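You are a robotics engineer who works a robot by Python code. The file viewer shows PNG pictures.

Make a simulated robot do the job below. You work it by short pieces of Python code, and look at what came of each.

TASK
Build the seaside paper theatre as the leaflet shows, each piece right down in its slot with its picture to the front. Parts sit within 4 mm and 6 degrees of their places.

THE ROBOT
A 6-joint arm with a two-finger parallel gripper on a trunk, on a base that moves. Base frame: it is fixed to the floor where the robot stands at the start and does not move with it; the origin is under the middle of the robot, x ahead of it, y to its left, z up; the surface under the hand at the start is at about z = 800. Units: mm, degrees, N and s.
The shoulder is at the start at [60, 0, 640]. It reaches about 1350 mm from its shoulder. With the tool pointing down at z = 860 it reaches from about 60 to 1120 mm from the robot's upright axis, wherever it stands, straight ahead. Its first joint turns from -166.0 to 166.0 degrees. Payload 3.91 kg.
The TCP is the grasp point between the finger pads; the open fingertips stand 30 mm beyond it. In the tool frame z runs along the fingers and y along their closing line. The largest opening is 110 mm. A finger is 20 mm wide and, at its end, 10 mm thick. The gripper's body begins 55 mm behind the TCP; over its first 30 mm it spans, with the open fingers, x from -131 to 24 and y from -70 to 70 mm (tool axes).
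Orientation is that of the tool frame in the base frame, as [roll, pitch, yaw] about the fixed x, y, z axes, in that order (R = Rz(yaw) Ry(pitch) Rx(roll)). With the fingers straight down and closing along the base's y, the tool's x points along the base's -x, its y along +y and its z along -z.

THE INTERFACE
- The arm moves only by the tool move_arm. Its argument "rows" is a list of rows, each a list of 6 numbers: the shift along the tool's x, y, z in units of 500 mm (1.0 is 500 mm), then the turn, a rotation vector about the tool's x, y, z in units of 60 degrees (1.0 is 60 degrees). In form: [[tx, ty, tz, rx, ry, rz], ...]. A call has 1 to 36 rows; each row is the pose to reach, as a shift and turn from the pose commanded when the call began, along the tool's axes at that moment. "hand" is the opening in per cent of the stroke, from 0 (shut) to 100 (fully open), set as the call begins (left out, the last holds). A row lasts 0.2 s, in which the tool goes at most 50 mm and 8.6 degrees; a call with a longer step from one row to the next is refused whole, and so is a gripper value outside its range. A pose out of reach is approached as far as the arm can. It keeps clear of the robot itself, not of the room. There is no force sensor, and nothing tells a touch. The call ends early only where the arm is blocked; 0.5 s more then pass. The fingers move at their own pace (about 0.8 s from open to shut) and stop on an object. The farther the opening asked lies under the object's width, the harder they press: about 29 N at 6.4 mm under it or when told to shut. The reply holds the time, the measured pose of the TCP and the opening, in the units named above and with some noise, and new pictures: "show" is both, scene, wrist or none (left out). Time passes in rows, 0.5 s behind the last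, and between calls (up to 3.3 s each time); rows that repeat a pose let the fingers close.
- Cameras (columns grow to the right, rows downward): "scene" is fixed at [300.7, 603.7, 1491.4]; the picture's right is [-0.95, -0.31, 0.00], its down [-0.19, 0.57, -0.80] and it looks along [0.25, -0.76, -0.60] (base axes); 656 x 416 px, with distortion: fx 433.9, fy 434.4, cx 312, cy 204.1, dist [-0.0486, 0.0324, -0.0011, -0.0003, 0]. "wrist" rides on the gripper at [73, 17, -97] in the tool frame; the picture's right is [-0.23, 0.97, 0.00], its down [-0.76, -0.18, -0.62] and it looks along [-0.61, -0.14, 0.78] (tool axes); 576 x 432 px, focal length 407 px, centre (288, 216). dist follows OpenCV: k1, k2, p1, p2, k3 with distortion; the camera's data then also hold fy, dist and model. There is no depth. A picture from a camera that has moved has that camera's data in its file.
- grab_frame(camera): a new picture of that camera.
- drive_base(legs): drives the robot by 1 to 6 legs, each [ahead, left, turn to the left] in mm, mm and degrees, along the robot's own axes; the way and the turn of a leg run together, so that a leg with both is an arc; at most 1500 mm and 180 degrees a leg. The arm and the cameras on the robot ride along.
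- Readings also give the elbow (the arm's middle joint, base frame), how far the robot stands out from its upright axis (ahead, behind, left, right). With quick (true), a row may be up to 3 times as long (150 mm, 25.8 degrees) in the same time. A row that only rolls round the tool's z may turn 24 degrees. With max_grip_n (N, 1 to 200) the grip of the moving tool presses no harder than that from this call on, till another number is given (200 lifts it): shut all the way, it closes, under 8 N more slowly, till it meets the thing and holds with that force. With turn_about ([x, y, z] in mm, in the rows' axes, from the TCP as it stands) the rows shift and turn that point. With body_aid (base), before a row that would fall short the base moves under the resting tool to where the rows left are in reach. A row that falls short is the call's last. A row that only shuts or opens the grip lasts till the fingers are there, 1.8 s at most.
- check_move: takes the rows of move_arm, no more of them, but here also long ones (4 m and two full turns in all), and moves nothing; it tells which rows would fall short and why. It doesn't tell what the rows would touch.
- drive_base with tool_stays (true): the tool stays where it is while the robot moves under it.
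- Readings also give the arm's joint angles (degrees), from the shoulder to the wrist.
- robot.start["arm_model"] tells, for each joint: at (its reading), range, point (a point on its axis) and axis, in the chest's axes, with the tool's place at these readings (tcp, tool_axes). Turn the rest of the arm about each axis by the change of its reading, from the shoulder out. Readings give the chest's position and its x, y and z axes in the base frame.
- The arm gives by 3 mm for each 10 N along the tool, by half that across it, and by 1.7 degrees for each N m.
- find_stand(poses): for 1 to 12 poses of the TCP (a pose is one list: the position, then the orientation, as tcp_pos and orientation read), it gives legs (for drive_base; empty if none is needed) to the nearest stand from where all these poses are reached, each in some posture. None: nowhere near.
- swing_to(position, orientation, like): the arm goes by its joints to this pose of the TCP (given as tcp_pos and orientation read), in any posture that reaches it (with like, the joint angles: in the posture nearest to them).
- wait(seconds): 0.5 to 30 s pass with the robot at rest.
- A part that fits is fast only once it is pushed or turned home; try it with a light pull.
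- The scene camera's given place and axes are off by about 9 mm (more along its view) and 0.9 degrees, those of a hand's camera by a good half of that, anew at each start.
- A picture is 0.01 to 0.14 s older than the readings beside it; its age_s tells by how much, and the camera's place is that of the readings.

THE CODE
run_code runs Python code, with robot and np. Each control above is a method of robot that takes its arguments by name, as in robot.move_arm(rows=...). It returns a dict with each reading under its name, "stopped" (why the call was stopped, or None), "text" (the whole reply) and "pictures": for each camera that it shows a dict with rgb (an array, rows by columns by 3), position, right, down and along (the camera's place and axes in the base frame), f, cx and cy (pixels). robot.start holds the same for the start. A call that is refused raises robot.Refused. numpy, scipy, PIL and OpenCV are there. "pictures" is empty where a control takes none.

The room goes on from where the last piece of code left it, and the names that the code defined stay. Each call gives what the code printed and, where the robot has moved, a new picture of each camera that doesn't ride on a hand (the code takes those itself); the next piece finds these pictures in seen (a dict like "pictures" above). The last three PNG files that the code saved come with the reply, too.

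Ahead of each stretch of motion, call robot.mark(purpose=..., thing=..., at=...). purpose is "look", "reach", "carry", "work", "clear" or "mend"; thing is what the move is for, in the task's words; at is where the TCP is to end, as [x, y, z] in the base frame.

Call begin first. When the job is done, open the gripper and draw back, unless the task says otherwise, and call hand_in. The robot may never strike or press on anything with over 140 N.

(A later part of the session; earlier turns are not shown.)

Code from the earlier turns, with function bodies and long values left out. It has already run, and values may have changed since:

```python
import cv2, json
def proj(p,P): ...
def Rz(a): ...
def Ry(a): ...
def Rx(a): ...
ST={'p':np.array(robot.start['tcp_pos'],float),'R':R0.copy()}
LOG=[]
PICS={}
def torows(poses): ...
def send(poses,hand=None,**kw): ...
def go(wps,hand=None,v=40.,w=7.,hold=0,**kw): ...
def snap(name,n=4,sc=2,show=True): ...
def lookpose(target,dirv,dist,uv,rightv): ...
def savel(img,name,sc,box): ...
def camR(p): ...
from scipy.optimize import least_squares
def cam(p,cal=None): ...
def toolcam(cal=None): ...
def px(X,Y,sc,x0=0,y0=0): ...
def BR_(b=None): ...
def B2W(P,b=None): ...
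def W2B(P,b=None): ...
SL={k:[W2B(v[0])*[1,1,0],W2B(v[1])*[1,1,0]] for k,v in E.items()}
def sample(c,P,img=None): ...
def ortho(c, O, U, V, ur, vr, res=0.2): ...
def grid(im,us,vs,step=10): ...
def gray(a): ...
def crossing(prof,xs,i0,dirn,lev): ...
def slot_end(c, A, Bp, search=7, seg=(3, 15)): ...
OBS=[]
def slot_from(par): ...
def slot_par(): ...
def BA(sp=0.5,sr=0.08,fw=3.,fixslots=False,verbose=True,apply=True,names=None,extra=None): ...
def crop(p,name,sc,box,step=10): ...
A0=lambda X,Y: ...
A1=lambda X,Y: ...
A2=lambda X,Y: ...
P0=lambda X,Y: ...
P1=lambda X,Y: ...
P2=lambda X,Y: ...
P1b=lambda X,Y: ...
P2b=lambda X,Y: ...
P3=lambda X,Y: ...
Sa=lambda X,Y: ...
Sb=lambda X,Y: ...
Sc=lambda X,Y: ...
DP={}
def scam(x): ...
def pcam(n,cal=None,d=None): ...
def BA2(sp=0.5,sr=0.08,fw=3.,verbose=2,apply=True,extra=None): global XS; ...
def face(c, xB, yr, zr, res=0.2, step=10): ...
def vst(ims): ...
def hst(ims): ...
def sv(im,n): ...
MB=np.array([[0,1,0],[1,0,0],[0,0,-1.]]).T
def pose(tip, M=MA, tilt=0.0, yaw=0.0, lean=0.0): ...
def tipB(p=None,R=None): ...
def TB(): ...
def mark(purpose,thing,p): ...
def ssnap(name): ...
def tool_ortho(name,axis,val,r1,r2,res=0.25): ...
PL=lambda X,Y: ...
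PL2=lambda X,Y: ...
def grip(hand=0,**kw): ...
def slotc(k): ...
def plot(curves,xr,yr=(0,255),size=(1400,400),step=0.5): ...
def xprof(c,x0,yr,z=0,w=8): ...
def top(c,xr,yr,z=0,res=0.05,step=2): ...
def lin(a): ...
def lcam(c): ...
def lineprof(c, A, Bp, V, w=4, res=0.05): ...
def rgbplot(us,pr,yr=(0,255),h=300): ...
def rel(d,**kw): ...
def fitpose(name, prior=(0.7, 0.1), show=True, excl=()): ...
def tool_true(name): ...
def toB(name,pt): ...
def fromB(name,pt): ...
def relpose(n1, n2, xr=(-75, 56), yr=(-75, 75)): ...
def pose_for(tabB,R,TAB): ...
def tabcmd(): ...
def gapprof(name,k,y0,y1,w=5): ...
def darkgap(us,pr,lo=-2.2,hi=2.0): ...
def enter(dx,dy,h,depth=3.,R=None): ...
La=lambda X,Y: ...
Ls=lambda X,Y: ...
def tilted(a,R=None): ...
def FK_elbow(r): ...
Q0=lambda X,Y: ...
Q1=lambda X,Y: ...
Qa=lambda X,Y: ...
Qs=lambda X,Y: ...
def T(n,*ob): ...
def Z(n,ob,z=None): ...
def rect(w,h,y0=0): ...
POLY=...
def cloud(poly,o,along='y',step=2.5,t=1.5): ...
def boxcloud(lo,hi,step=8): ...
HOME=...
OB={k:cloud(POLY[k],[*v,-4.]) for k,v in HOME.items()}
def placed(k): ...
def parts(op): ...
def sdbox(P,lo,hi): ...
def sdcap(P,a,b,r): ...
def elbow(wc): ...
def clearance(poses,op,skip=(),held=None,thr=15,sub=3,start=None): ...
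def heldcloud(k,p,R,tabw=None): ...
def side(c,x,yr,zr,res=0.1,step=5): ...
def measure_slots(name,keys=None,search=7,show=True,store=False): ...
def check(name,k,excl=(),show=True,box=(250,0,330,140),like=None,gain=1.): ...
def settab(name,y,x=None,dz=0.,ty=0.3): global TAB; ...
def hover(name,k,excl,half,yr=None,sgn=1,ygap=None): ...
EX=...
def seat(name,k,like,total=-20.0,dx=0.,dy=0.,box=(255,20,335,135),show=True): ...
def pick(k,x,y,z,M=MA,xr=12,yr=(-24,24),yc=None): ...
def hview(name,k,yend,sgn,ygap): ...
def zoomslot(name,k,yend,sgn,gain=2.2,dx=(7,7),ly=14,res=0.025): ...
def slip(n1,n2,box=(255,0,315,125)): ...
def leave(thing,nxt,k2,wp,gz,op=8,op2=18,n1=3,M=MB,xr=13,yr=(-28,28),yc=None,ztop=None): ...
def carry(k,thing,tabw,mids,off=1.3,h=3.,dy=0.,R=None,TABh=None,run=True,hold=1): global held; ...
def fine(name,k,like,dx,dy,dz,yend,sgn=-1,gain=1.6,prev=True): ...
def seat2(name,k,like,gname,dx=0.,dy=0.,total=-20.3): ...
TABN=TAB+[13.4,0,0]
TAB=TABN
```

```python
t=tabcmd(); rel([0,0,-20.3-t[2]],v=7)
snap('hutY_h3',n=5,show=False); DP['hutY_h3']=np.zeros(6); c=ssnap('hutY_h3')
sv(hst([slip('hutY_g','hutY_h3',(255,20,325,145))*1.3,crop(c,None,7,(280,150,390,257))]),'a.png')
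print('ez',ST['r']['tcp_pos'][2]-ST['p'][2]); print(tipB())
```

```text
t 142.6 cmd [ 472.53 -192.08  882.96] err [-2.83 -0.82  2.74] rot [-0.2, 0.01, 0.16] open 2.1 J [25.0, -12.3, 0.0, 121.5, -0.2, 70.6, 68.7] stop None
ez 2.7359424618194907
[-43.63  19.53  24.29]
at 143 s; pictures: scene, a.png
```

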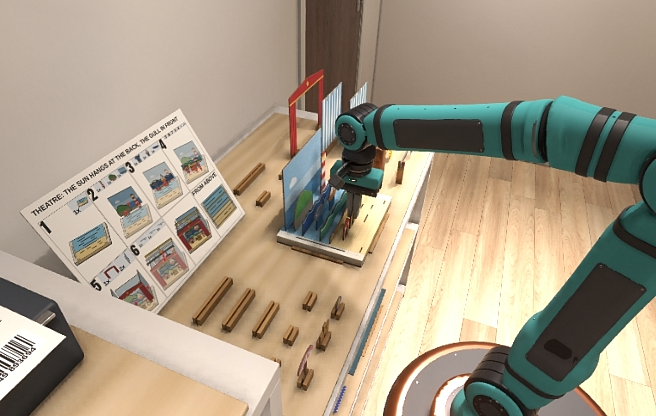

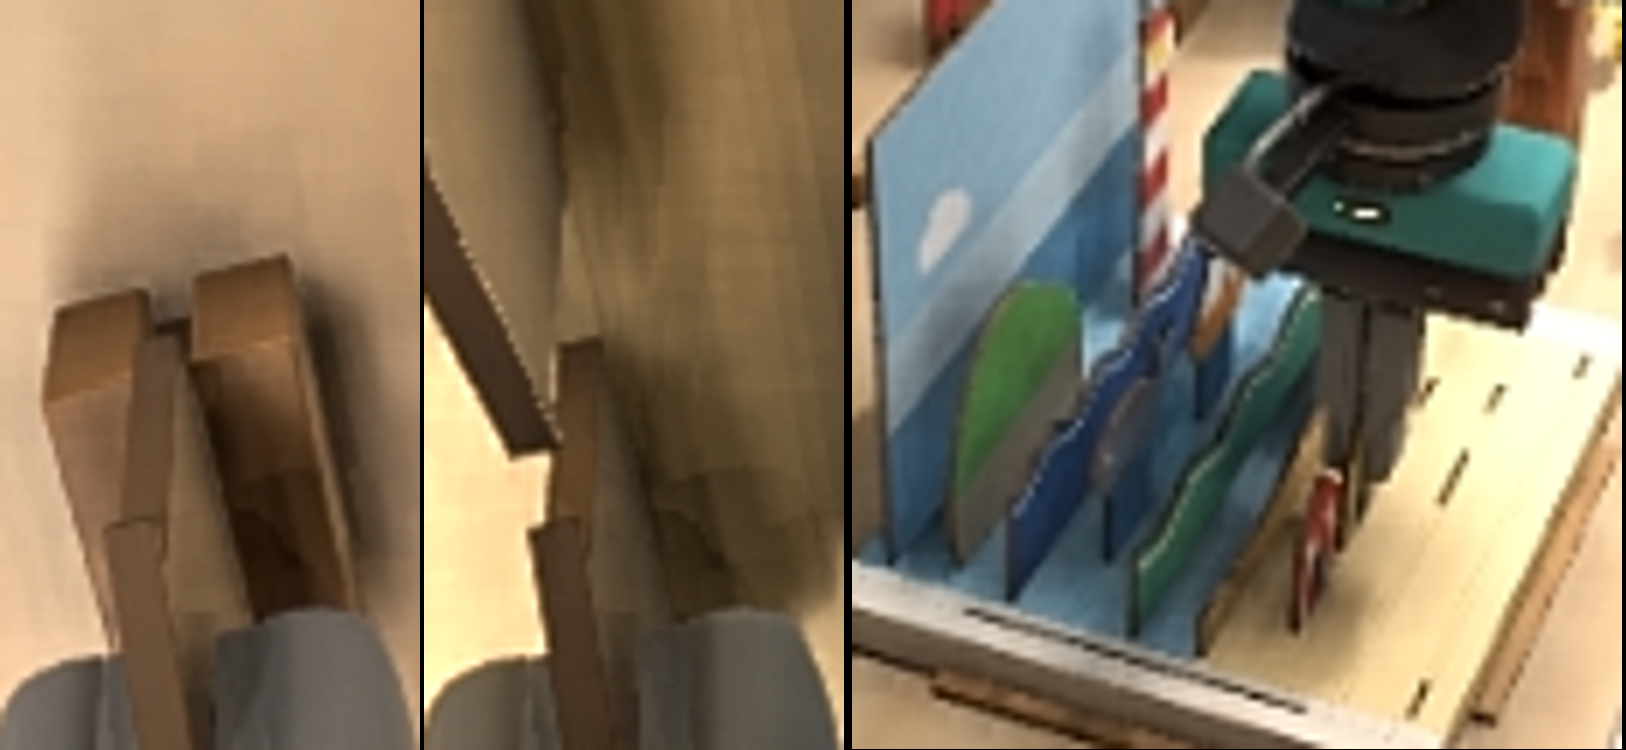

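```python
placed('hutY'); EX.append('hutY')
t=tipB()
wp=[(*pose([t[0],t[1],68],MB),22),pose([-52,50,88],MB),pose([-95,395,88],MB),(*pose([-99.5,428.5,73],MB),20)]
leave('yellow hut','parasol','parasol',wp,38,op=8,op2=18,n1=3,M=MB,yr=(-36,36),ztop=44)
```

```text
clear: hutY/tip+ 2@3, hutY/fing+ 3@1, hutY/fing- 3@1, hutY/tip- 3@1, dune/tip+ 9@1  rows 3
  clear: all > 12  rows 12
every row is in reach
t 143.3 cmd [ 472.53 -192.08  882.96] err [-2.13 -0.02 -0.06] rot [-0.19, 0.11, 0.16] open 8.3 J [25.0, -12.2, 0.0, 121.7, -0.2, 70.4, 68.7] stop None
t 144.5 cmd [ 470.78 -183.57  932.17] err [-3.08  0.37  0.73] rot [-0.29, 0.12, 0.16] open 8.3 J [24.2, -13.8, 0.0, 117.8, -0.2, 75.9, 69.5] stop None
t 147.4 cmd [443.62 219.68 931.67] err [-2.42  0.02 -1.17] rot [-0.29, 0.22, -0.04] open 20.5 J [-30.2, -14.5, 0.0, 118.5, -0.3, 76.1, 124.0] stop None
[-99.5 428.5  73. ]
at 147 s; pictures: scene, c.png
```

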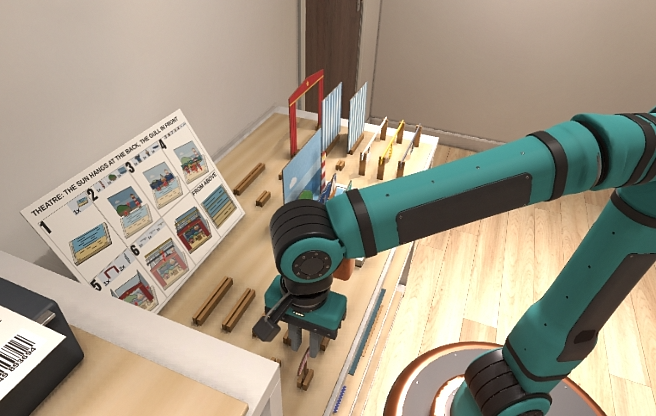

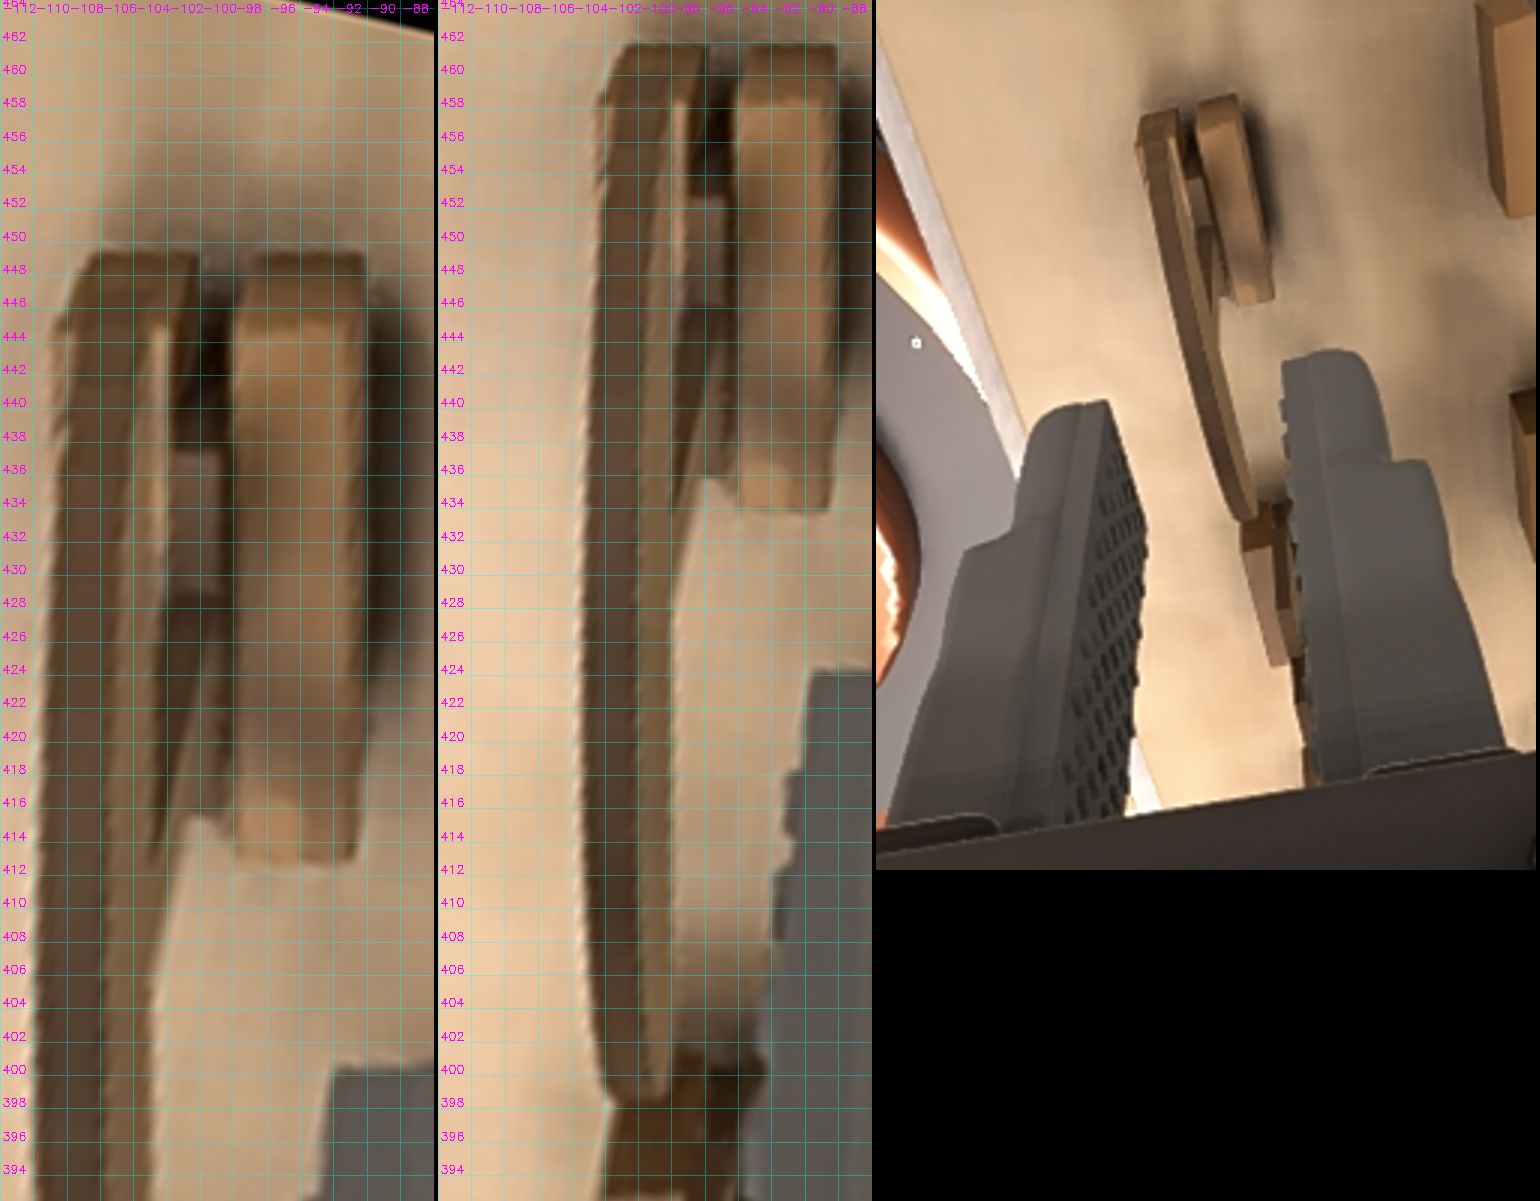

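```python
pick('parasol',-101.0,429.0,39,M=MB,yr=(-24,24))
```

```text
clear: all > 12  rows 3
t 148.5 cmd [442.16 220.27 897.67] err [-1.76  2.13 -0.17] rot [-0.29, 0.12, 0.06] open 20.5 J [-30.4, -13.8, 0.0, 121.5, -0.2, 72.4, 124.1] stop None
t 149.1 cmd [442.16 220.27 897.67] err [-1.86  2.13 -0.67] rot [-0.29, 0.12, 0.06] open 2.2 J [-30.4, -13.8, 0.0, 121.6, -0.2, 72.4, 124.1] stop None
[-101.  429.   39.]
at 149 s; pictures: scene, c.png
```

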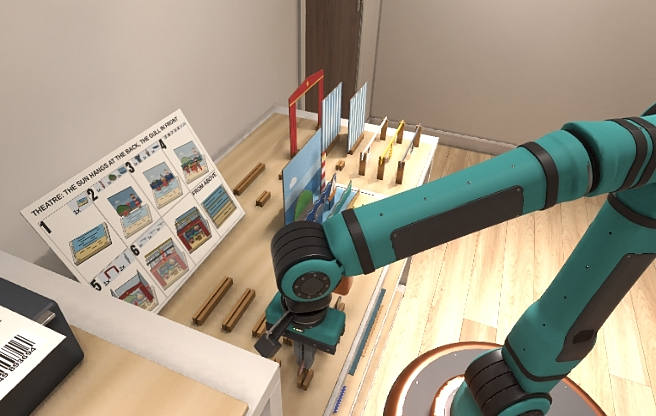

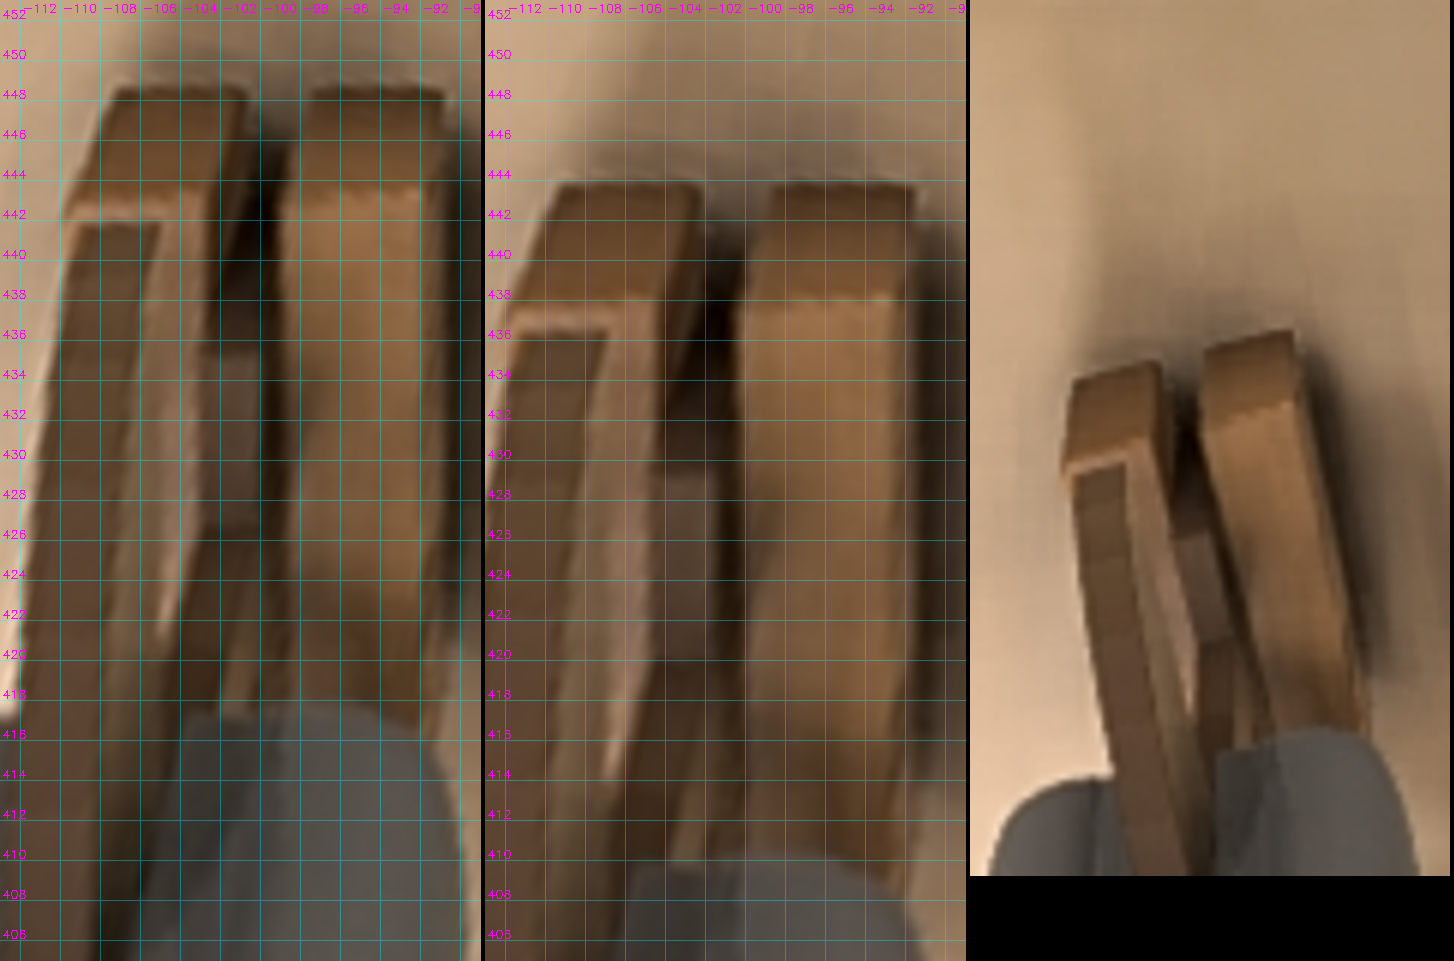

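```python
c=pcam('parasol_g')
im,us,vs=ortho(c,B2W([0,0,TB()+0.8]),BR_()[:,0],BR_()[:,1],(-110,-94),(446,420),0.03)
sv(grid(255*(im/255*2.5)**0.8,us,vs,1),'c.png'); print(W2B(c['position']))
```

```text
[-82.96 504.11 175.43]
at 149 s; pictures: c.png
```

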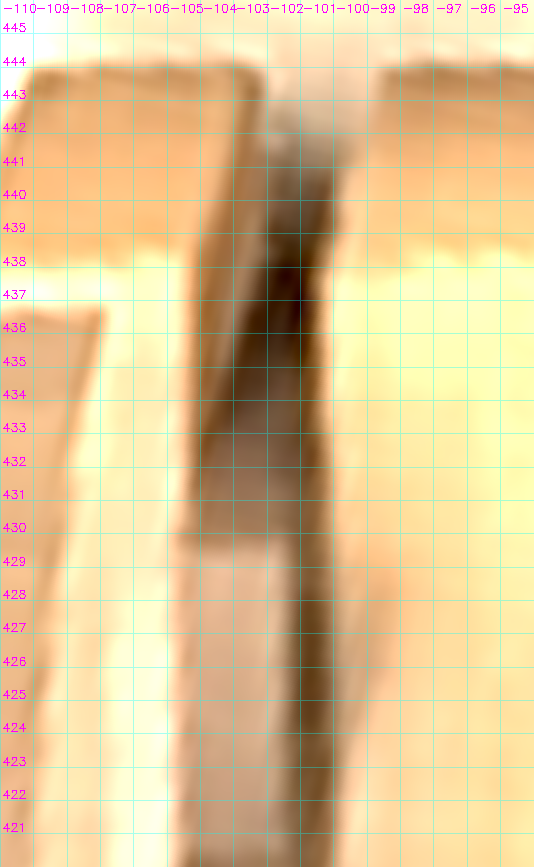

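```python
settab('parasol_g',427.5); TABC=TAB.copy(); TABN=TAB+[10.1,0,0]
HOME['parasol']=(-101,427.5+1.5); OB['parasol']=cloud(POLY['parasol'],[*HOME['parasol'],-4.])
carry('parasol','parasol',20,[(-80,410,22,30),(-68,20,22),(-58,-45,16,25)],off=-0.6,h=3.,dy=0.)
check('parasol_h','parasol',EX,show=False)
TAB=TABN.copy()
hview('parasol_h','parasol',-47.4,-1,(-60,-54))
```

```text
TAB [-1.5   0.3  90.39]
  clear: base/held 3@20  rows 20
t 153.5 cmd [ 466.93 -267.91  922.06] err [-1.63 -0.29  0.14] rot [-0.1, 0.01, 0.16] open 2.2 J [33.5, -9.8, 0.0, 115.4, -0.1, 74.3, 60.1] stop None
parasol_h n 5 rms 0.13 dev(B) [ 0.79  0.19 -0.03] rot(B) [ 0.02 -0.05  0.17]
tab now [-43.07 -57.78   2.97] cmd [-43.93 -58.01   3.  ] slot [-43.33 -58.01   0.  ]
camera [-25.71  18.81 199.82]
gap [-2.16 -1.24] -> offset -0.51 pose offset 0.23
predicted corner on z=0: -48.68813971188591 slot end -47.4
at 154 s; pictures: scene, c.png
```

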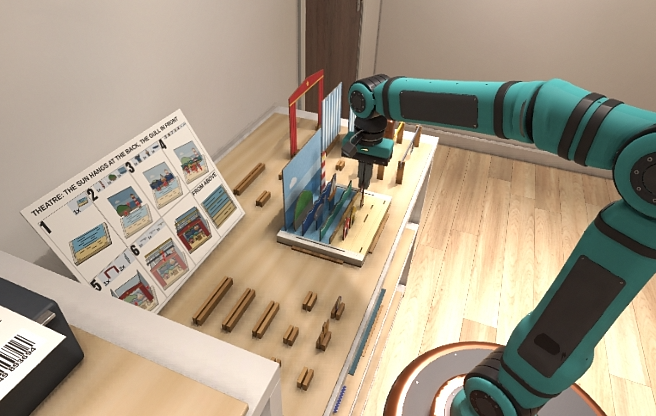

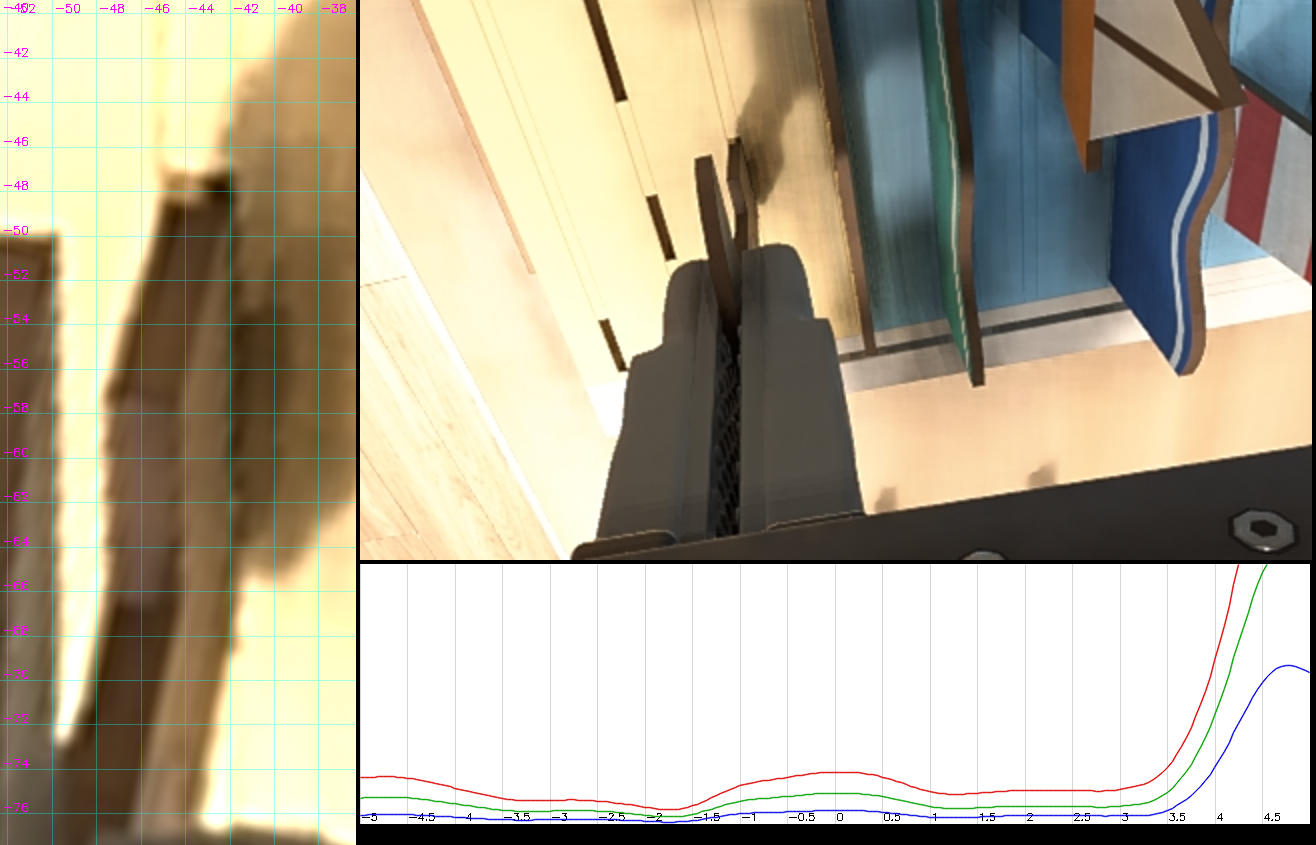

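```python
c=pcam('parasol_h'); s=slotc('parasol')
ims=[zoomslot('parasol_h','parasol',-47.4,-1,gain=1.3,dx=(6,5))]
cur=[]
for y0,y1 in ((-47.9,-47.5),(-49.6,-49.0),(-51,-50.4),(-57,-55),(-63,-60)):
    us,pr=lineprof(lcam(c),B2W([s[0],y0,0]),B2W([s[0],y1,0]),BR_()[:,0],5); cur.append((us,pr[:,0]))
ims.append(plot(cur,(-5,5),(0,120),(1000,700),0.5))
sv(hst(ims),'c.png')
```

```text
at 154 s; pictures: c.png
```

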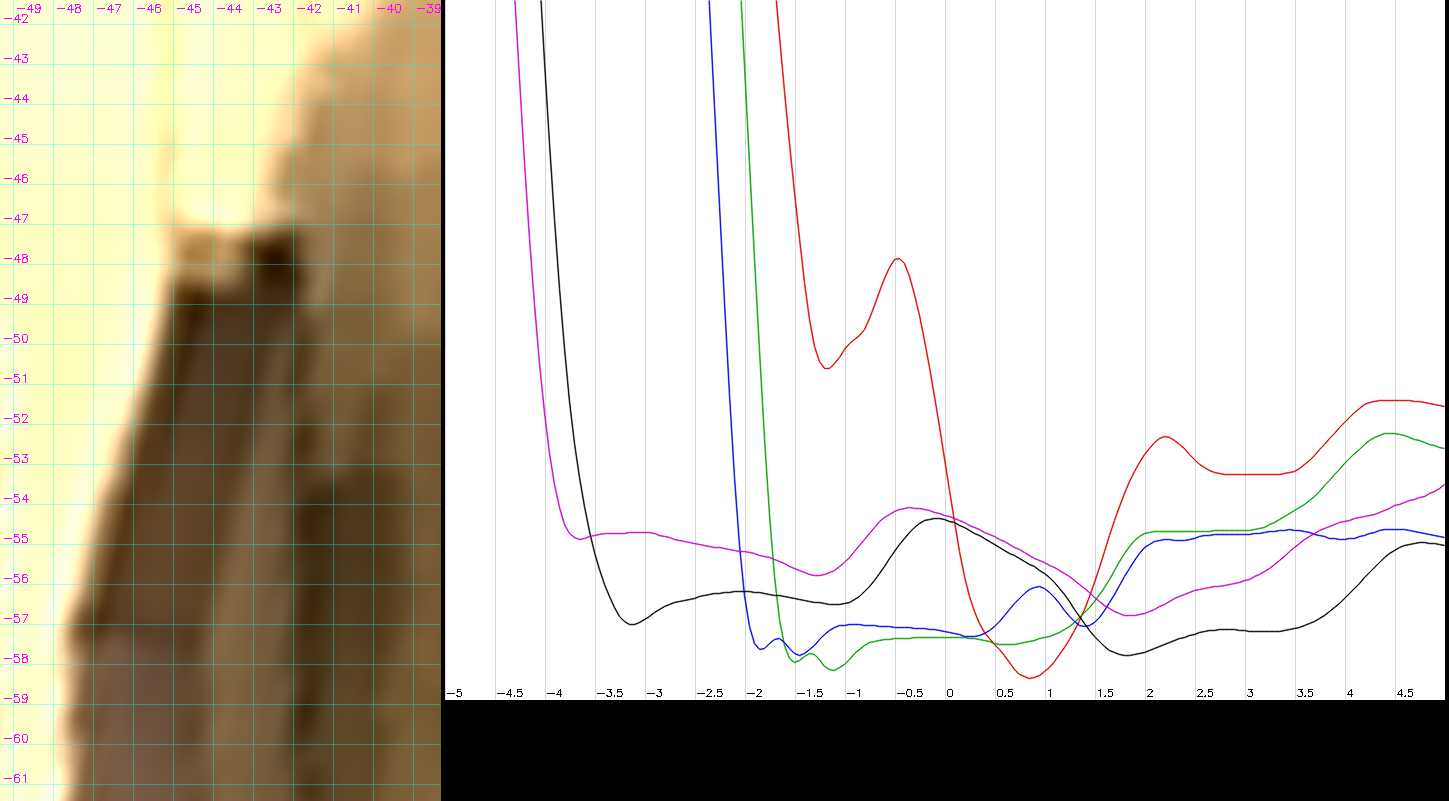

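```python
r=enter(-0.1,-0.15,3.0,depth=3.2)
check('parasol_h2','parasol',EX,like='parasol_h',show=False)
sv(hst([zoomslot(n,'parasol',-47.4,-1,dx=(6,5),gain=1.4) for n in ('parasol_h','parasol_h2')]+[slip('parasol_h','parasol_h2',(255,20,325,145))]),'c.png')
```

```text
t 154.9 cmd [ 466.82 -268.06  915.86] err [-2.22 -0.04  2.04] rot [-0.21, -0.19, 0.06] open 2.2 J [33.6, -9.9, 0.0, 116.0, 0.1, 73.6, 60.0] stop None
parasol_h2 n 5 rms 0.12 dev(B) [0.12 0.31 0.99] rot(B) [ 0.01 -0.04  0.2 ]
tab now [-43.89 -47.73  -2.21] cmd [-44.03 -48.06  -3.2 ] slot [-43.33 -58.01   0.  ]
at 155 s; pictures: scene, c.png
```

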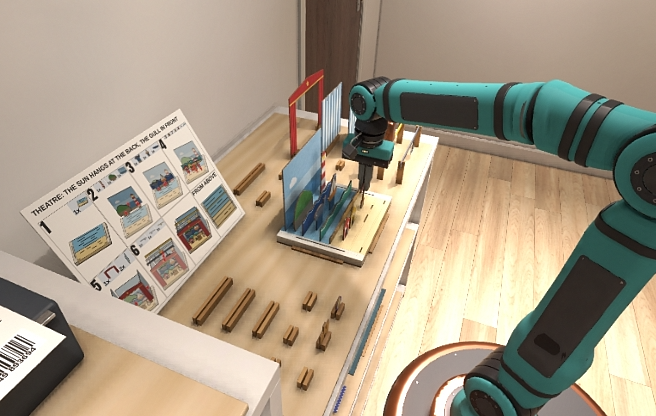

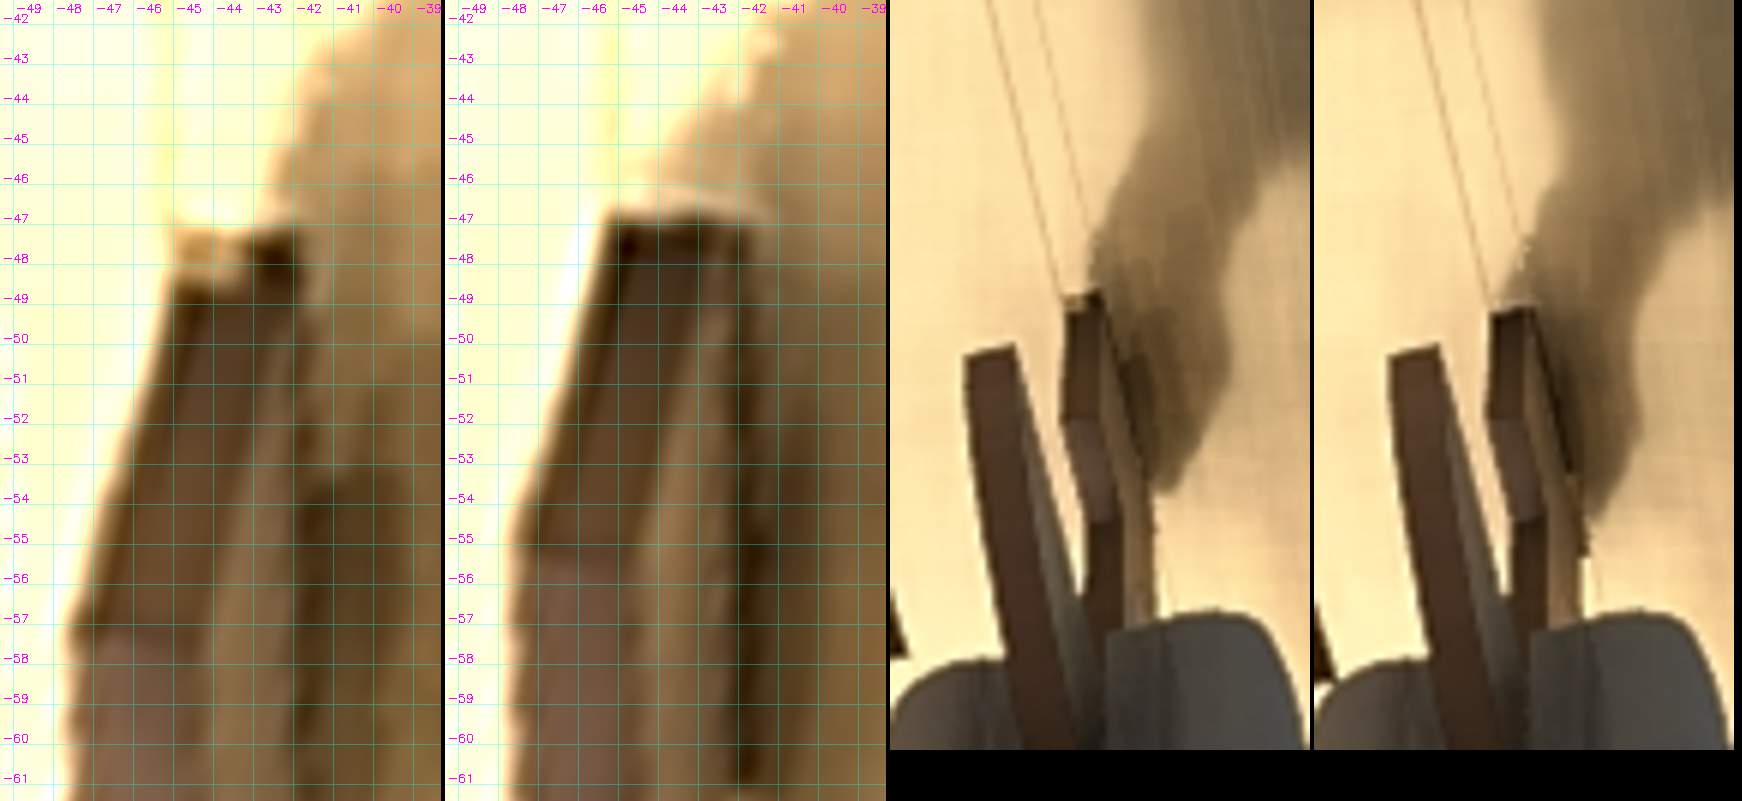

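```python
c=pcam('parasol_h2'); s=slotc('parasol')
cur=[]
for y0,y1 in ((-47.6,-47.2),(-49.6,-49.0),(-53,-51),(-59,-56),(-66,-62)):
    us,pr=lineprof(lcam(c),B2W([s[0],y0,0]),B2W([s[0],y1,0]),BR_()[:,0],5); cur.append((us,pr[:,0]))
im,us_,vs=ortho(c,B2W([0,0,0]),BR_()[:,0],BR_()[:,1],(-50,-37),(-44,-74),0.035)
sv(hst([grid(im*2,us_,vs,1),plot(cur,(-5,5),(0,60),(1000,700),0.5)]),'c.png')
for n in ('parasol_a','parasol_g','parasol_h','parasol_h2'): print(n,np.array(PICS[n]['read']['tcp_pos'])-PICS[n]['cmd_p'])
print([o for o in OBS if o[0] in('parasol_h','parasol_h2')])
for l in LOG[-40:]: print(np.round(W2B(l[0]),1),np.round(np.array(l[2]['tcp_pos'])-l[0],1),l[2]['opening'])
```

```text
parasol_a [-2.42  0.02 -1.17]
parasol_g [-1.86  2.13 -0.67]
parasol_h [-1.63 -0.29  0.14]
parasol_h2 [-2.22 -0.04  2.04]
[('parasol_h', 'archR', 0, np.float64(231.14869850973065), np.float64(185.29820960782013)), ('parasol_h', 'archR', 1, np.float64(221.16728511171704), np.float64(159.71978781397374)), ('parasol_h', 'ball', 0, np.float64(255.07697376403573), np.float64(129.42983014959748)), ('parasol_h', 'ball', 1, np.float64(245.13229062610026), np.float64(97.46276356573613)), ('parasol_h', 'castle', 0, np.float64(230.47795575748535), np.float64(50.17142464188254)), ('parasol_h2', 'archR', 0, np.float64(231.31245586113852), np.float64(190.0420196646029)), ('parasol_h2', 'archR', 1, np.float64(221.1350228568403), np.float64(163.9987609520251)), ('parasol_h2', 'ball', 0, np.float64(255.804394955999), np.float64(133.51744710262722)), ('parasol_h2', 'ball', 1, np.float64(245.7084378030942), np.float64(101.07214942379996)), ('parasol_h2', 'castle', 0, np.float64(230.7375933604174), np.float64(53.13911175444514))]
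[ 80. 359.  41.] [-3.3  1.3 -1.2] 1.6
[ 3.  16.6 65.4] [-3.6  0.6 -0. ] 1.6
[ 5.2 15.4 59.5] [-3.1 -0.6  2.8] 1.6
[ 4.4 15.4 59.5] [-2.6 -0.6  2.4] 1.6
[ 3.9 15.6 59.2] [-2.4  0.6  1.4] 1.6
[ 3.9 14.4 55.8] [-1.8 -1.5  0.9] 1.6
[ 3.9 14.8 41.6] [-2.3 -0.2  2.8] 1.6
[ 3.9 14.8 41.6] [-2.3 -0.4  0.3] 9.7
[ 1.9 29.9 89.4] [-3.2 -0.   0.6] 9.7
[ 20.2 354.   61. ] [-2.7 -0.9 -1. ] 19.7
[ 19.8 355.   33. ] [-1.2  0.6  0. ] 19.7
[ 19.8 355.   33. ] [-2.1 -0.1  0.5] 1.7
[-20.6  12.9  58.3] [-2.   0.4  1.3] 1.7
[-19.6  12.9  53.6] [-2.3 -0.5 -0.3] 1.7
[-19.5  12.   50.2] [-1.6 -1.   0.2] 1.7
[-19.5  11.7  34.5] [-1.6 -1.7  2.4] 1.7
[-19.5  11.7  34.5] [-1.5 -0.1  0.4] 9.7
[-21.3  35.3  78.5] [-2.3  1.1  0.6] 9.7
[-40. 360.  94.] [-1.7 -1.  -0.2] 19.6
[-40.3 359.   53. ] [-4.7  1.2 -0.1] 19.6
[-40.3 359.   53. ] [-4.6  1.2 -0.1] 1.9
[-44.7  66.6  76.6] [-3.6  0.1  1.7] 1.9
[-42.5  66.7  74.1] [-3.9  0.4  2. ] 1.9
[-42.4  66.5  69.2] [-3.5  0.1  1. ] 1.9
[-42.4  66.5  53.3] [-3.5  0.5  4. ] 1.9
[-42.4  66.5  53.3] [-3.  -1.2  0.4] 11.0
[-42.3  89.8 101.3] [-3.1  1.   1.3] 11.0
[-39.5 434.   94. ] [-2.7  2.3 -0.7] 20.0
[-40.1 432.5  54. ] [-3.8  1.7 -0.2] 20.0
[-40.1 432.5  54. ] [-3.8  1.8 -0.3] 2.1
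[-44.2  19.5  77.6] [-2.7  0.8  0.7] 2.1
[-43.6  19.5  71.4] [-2.9 -0.7  0.2] 2.1
[-43.6  19.5  54.3] [-2.8 -0.8  2.7] 2.1
[-43.6  19.5  54.3] [-2.1 -0.  -0.1] 8.3
[-45.9  27.9 103.5] [-3.1  0.4  0.7] 8.3
[-99.5 428.5 103. ] [-2.4  0.  -1.2] 20.5
[-101.  429.   69.] [-1.8  2.1 -0.2] 20.5
[-101.  429.   69.] [-1.9  2.1 -0.7] 2.2
[-44.2 -56.5  93.4] [-1.6 -0.3  0.1] 2.2
[-44.3 -56.7  87.2] [-2.2 -0.   2. ] 2.2
at 155 s; pictures: c.png
```

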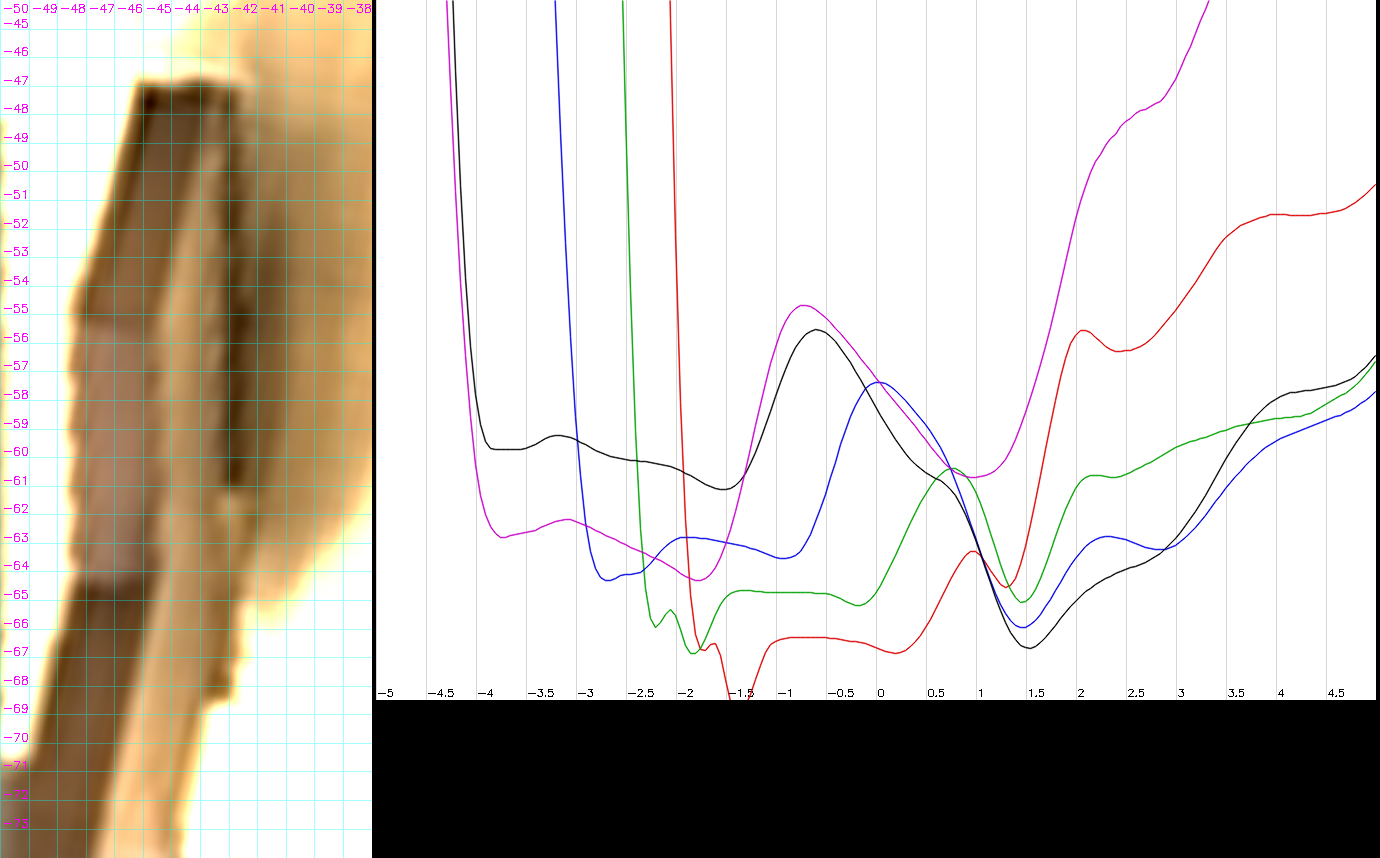

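```python
def relfit(n1,n2,regions,prior=0.1,step=0.5):
    c1=pcam(n1); P=[]
    for (x0,x1,y0,y1) in regions:
        X,Y=np.meshgrid(np.arange(x0,x1,step*0.5),np.arange(y0,y1,step*0.5)); P.append(np.stack([X.ravel(),Y.ravel(),0*X.ravel()],1))
    P=[B2W(p) for p in P]
    g=lambda im:cv2.GaussianBlur(im.astype(np.float32),(0,0),0.8)
    c1=dict(c1); c1['rgb']=g(c1['rgb']); I1=[sample(c1,p[None])[0].mean(1) for p in P]; im2=g(PICS[n2]['rgb'])
    def f(d):
        c2=dict(pcam(n2,d=DP[n1]+d)); c2['rgb']=im2; out=[]
        for p,a in zip(P,I1):
            uv=proj(c2,p); b=map_coordinates(im2.mean(2),[uv[:,1],uv[:,0]],order=3,mode='nearest'); out.append(((b-b.mean())-(a-a.mean()))/25)
        return np.concatenate(out+[d[3:]/prior])
    R=least_squares(f,DP[n2]-DP[n1],diff_step=None,x_scale=[1,1,1,.2,.2,.2])
    C=np.linalg.inv(R.jac.T@R.jac)
    print('rel dev(B)',BR_().T@R.x[:3],'rot',BR_().T@R.x[3:],'rms',np.sqrt(np.mean(R.fun**2))*25)
    return R.x
from scipy.ndimage import map_coordinates
reg=[(-95,-87,-111,-103),(-95,-87,-93,-85),(-71,-63,-79,-71),(-71,-63,-61,-53),(-71,-63,-37,-29),(-71,-63,-22,-14)]
for pr in (0.02,0.1,1): relfit('parasol_h','parasol_h2',reg,pr)
```

```text
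rel dev(B) [-0.65  0.04  1.07] rot [-0.09 -0.01  0.07] rms 22.031234002387013
rel dev(B) [-0.64  0.02  1.07] rot [-0.09 -0.01  0.08] rms 21.923890397239198
rel dev(B) [-0.66  0.03  1.03] rot [-0.1  -0.01  0.06] rms 21.971860097354266
at 155 s; pictures: none, as the robot has not moved
```

```python
t=tabcmd(); R=ST['R']
go([(*pose_for(t+[0.45,-0.15,-2.5],R,TAB),4),(*pose_for([t[0]+0.45,t[1]-0.15,-21.0],R,TAB),7)])
check('parasol_h3','parasol',EX,like='parasol_h2',show=False); c=ssnap('parasol_h3')
sv(hst([slip('parasol_h','parasol_h3',(255,20,325,145))*1.3,crop(c,None,7,(300,150,410,257))]),'a.png')
```

```text
t 156.1 cmd [ 467.26 -268.24  898.06] err [-2.16 -0.46  3.64] rot [-0.2, 0.01, 0.16] open 2.2 J [33.5, -9.3, 0.0, 117.3, -0.1, 71.8, 60.1] stop None
parasol_h3 n 5 rms 0.07 dev(B) [ 0.6  -0.08  2.23] rot(B) [-0.03  0.05  0.21]
tab now [-43.09 -48.34 -18.77] cmd [-43.58 -48.21 -21.  ] slot [-43.33 -58.01   0.  ]
at 156 s; pictures: scene, a.png
```

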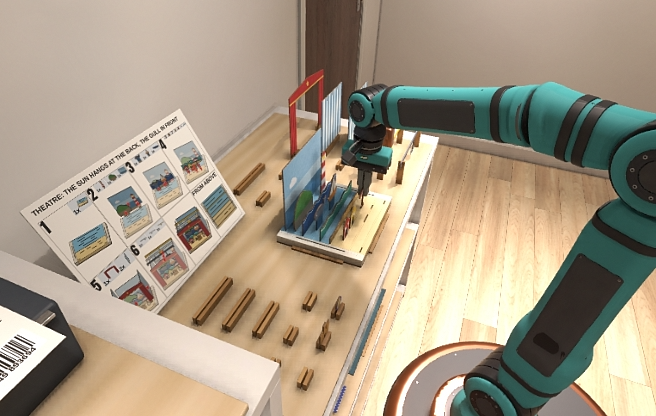

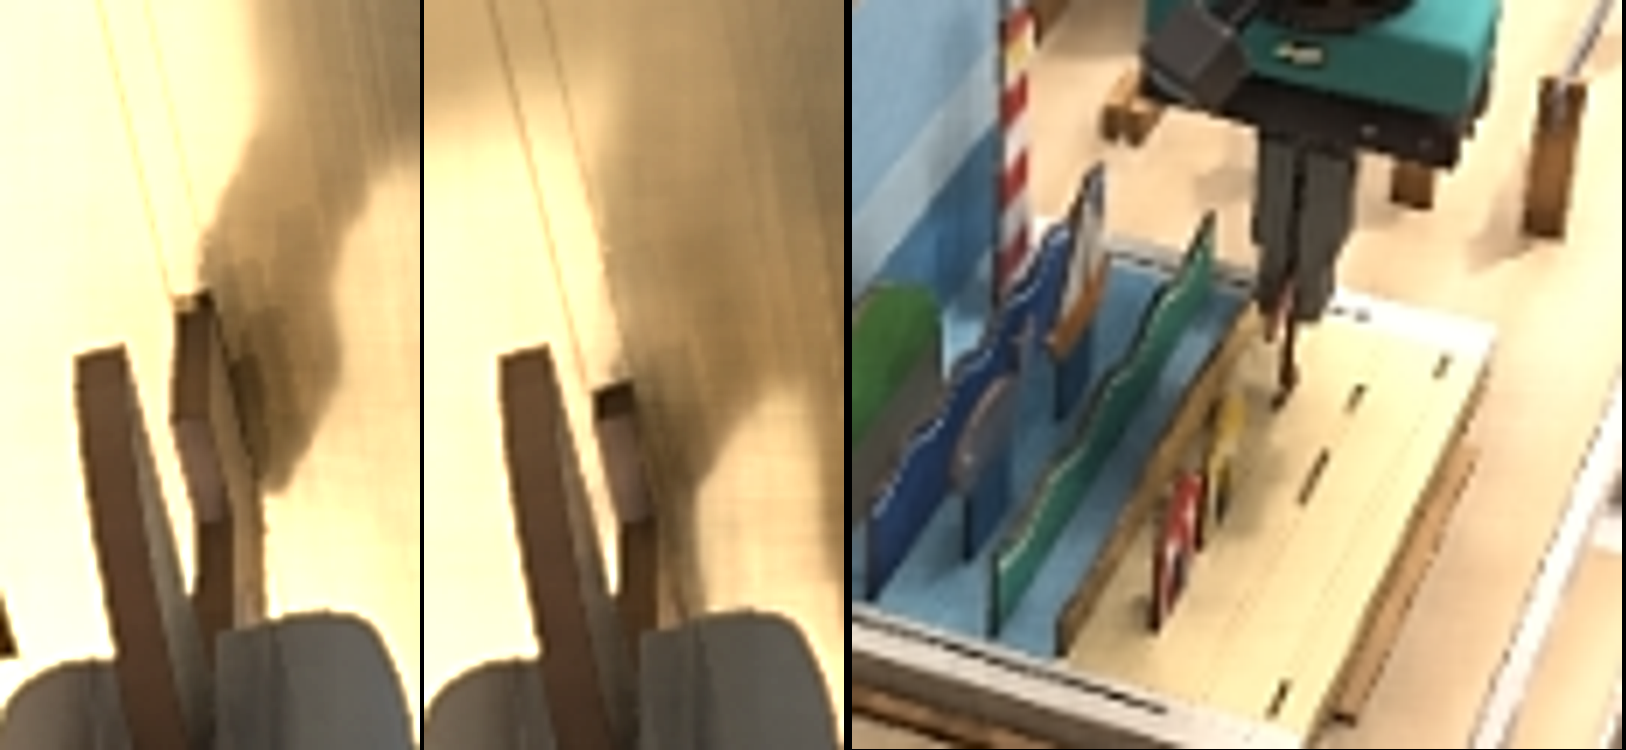

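```python
placed('parasol'); EX.append('parasol')
t=tipB()
wp=[(*pose([t[0],t[1],76],MB),20),pose([-58,-30,84],MB),pose([-97,310,66],MB),(*pose([-100.7,343.5,47],MB),20)]
leave('parasol','castle','castle',wp,12,op=8,op2=18,n1=3,M=MB,yr=(-28,28),ztop=25)
```

```text
clear: parasol/tip+ 2@1, parasol/fing+ 2@1, parasol/fing- 3@1, parasol/tip- 3@2  rows 3
  clear: all > 12  rows 12
every row is in reach
t 156.9 cmd [ 467.26 -268.24  898.06] err [-2.96 -0.46  0.04] rot [-0.2, 0.01, 0.16] open 8.7 J [33.6, -9.3, 0.0, 117.6, -0.1, 71.6, 60.1] stop None
t 158.1 cmd [ 461.67 -255.68  938.3 ] err [-0.97 -1.22  0.9 ] rot [-0.2, 0.01, 0.16] open 8.7 J [32.7, -11.2, 0.0, 114.9, -0.2, 76.1, 61.0] stop None
t 161.0 cmd [436.84 134.94 905.67] err [-2.04  0.86 -0.37] rot [-0.29, 0.12, 0.16] open 19.8 J [-20.1, -18.2, 0.0, 124.1, -0.3, 74.2, 113.8] stop None
[-100.7  343.5   47. ]
at 161 s; pictures: scene, c.png
```

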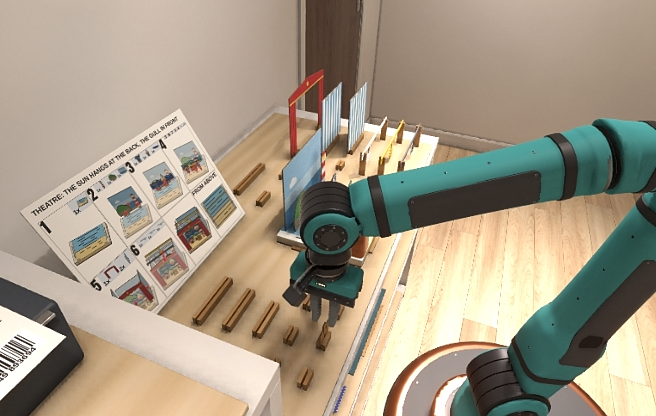

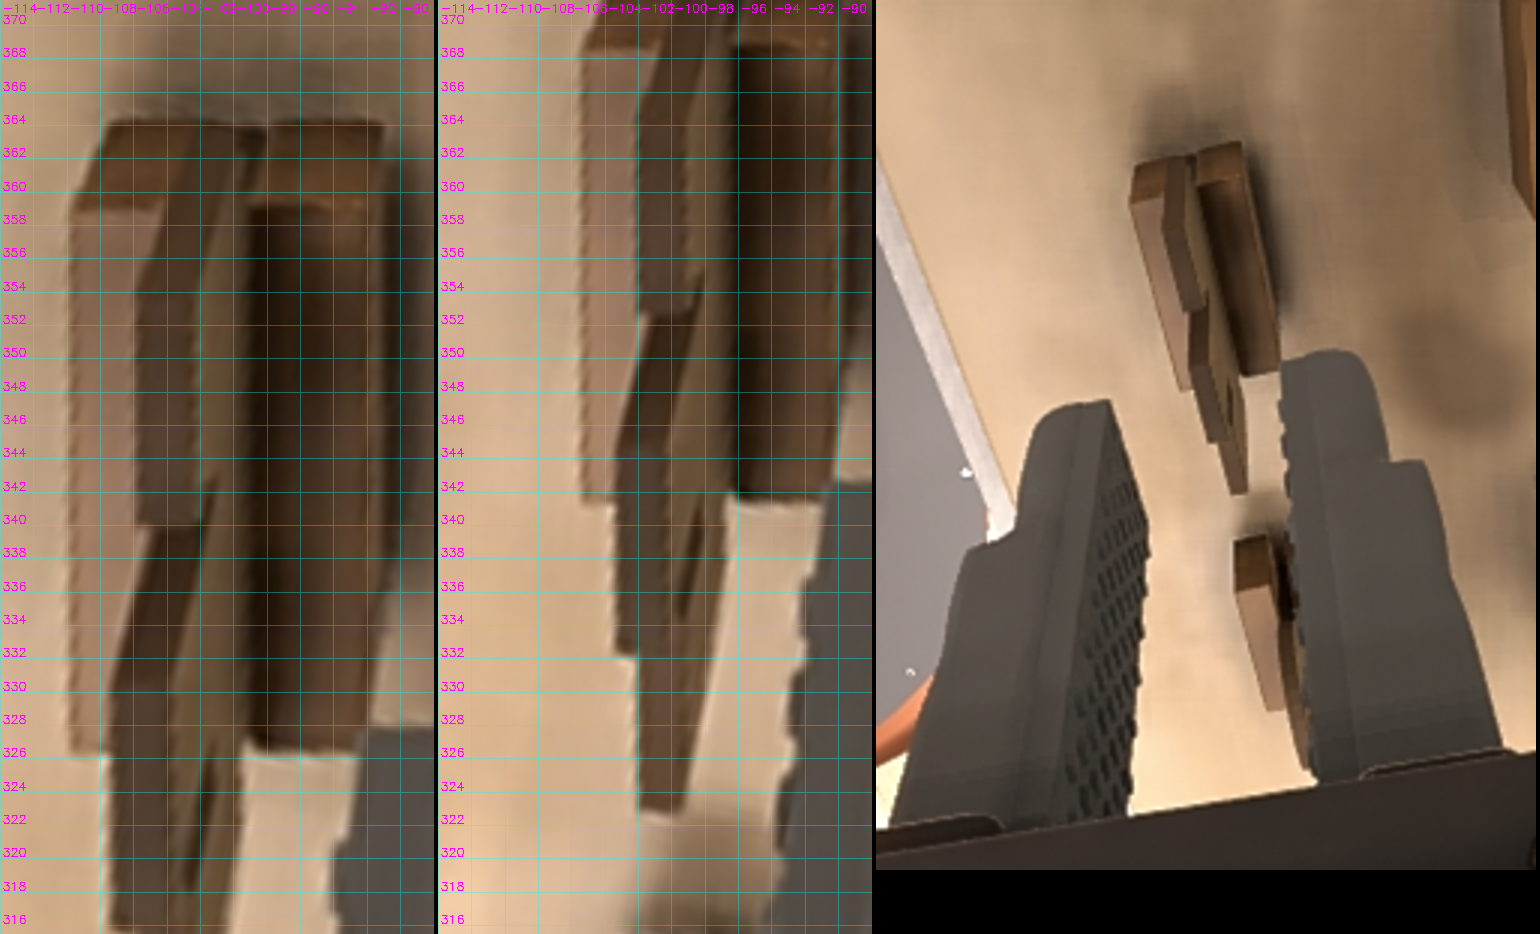

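```python
pick('castle',-100.4,346.0,12,M=MB,yr=(-26,22),yc=343)
```

```text
clear: all > 12  rows 3
t 162.1 cmd [437.31 137.41 870.67] err [-3.21  0.89  0.33] rot [-0.19, 0.11, 0.16] open 19.8 J [-20.4, -17.3, 0.0, 127.1, -0.2, 70.3, 114.1] stop None
t 162.7 cmd [437.31 137.41 870.67] err [-2.81  0.89  0.23] rot [-0.2, 0.01, 0.06] open 1.8 J [-20.4, -17.3, 0.0, 127.2, -0.2, 70.2, 114.1] stop None
[-100.4  346.    12. ]
at 163 s; pictures: scene, c.png
```

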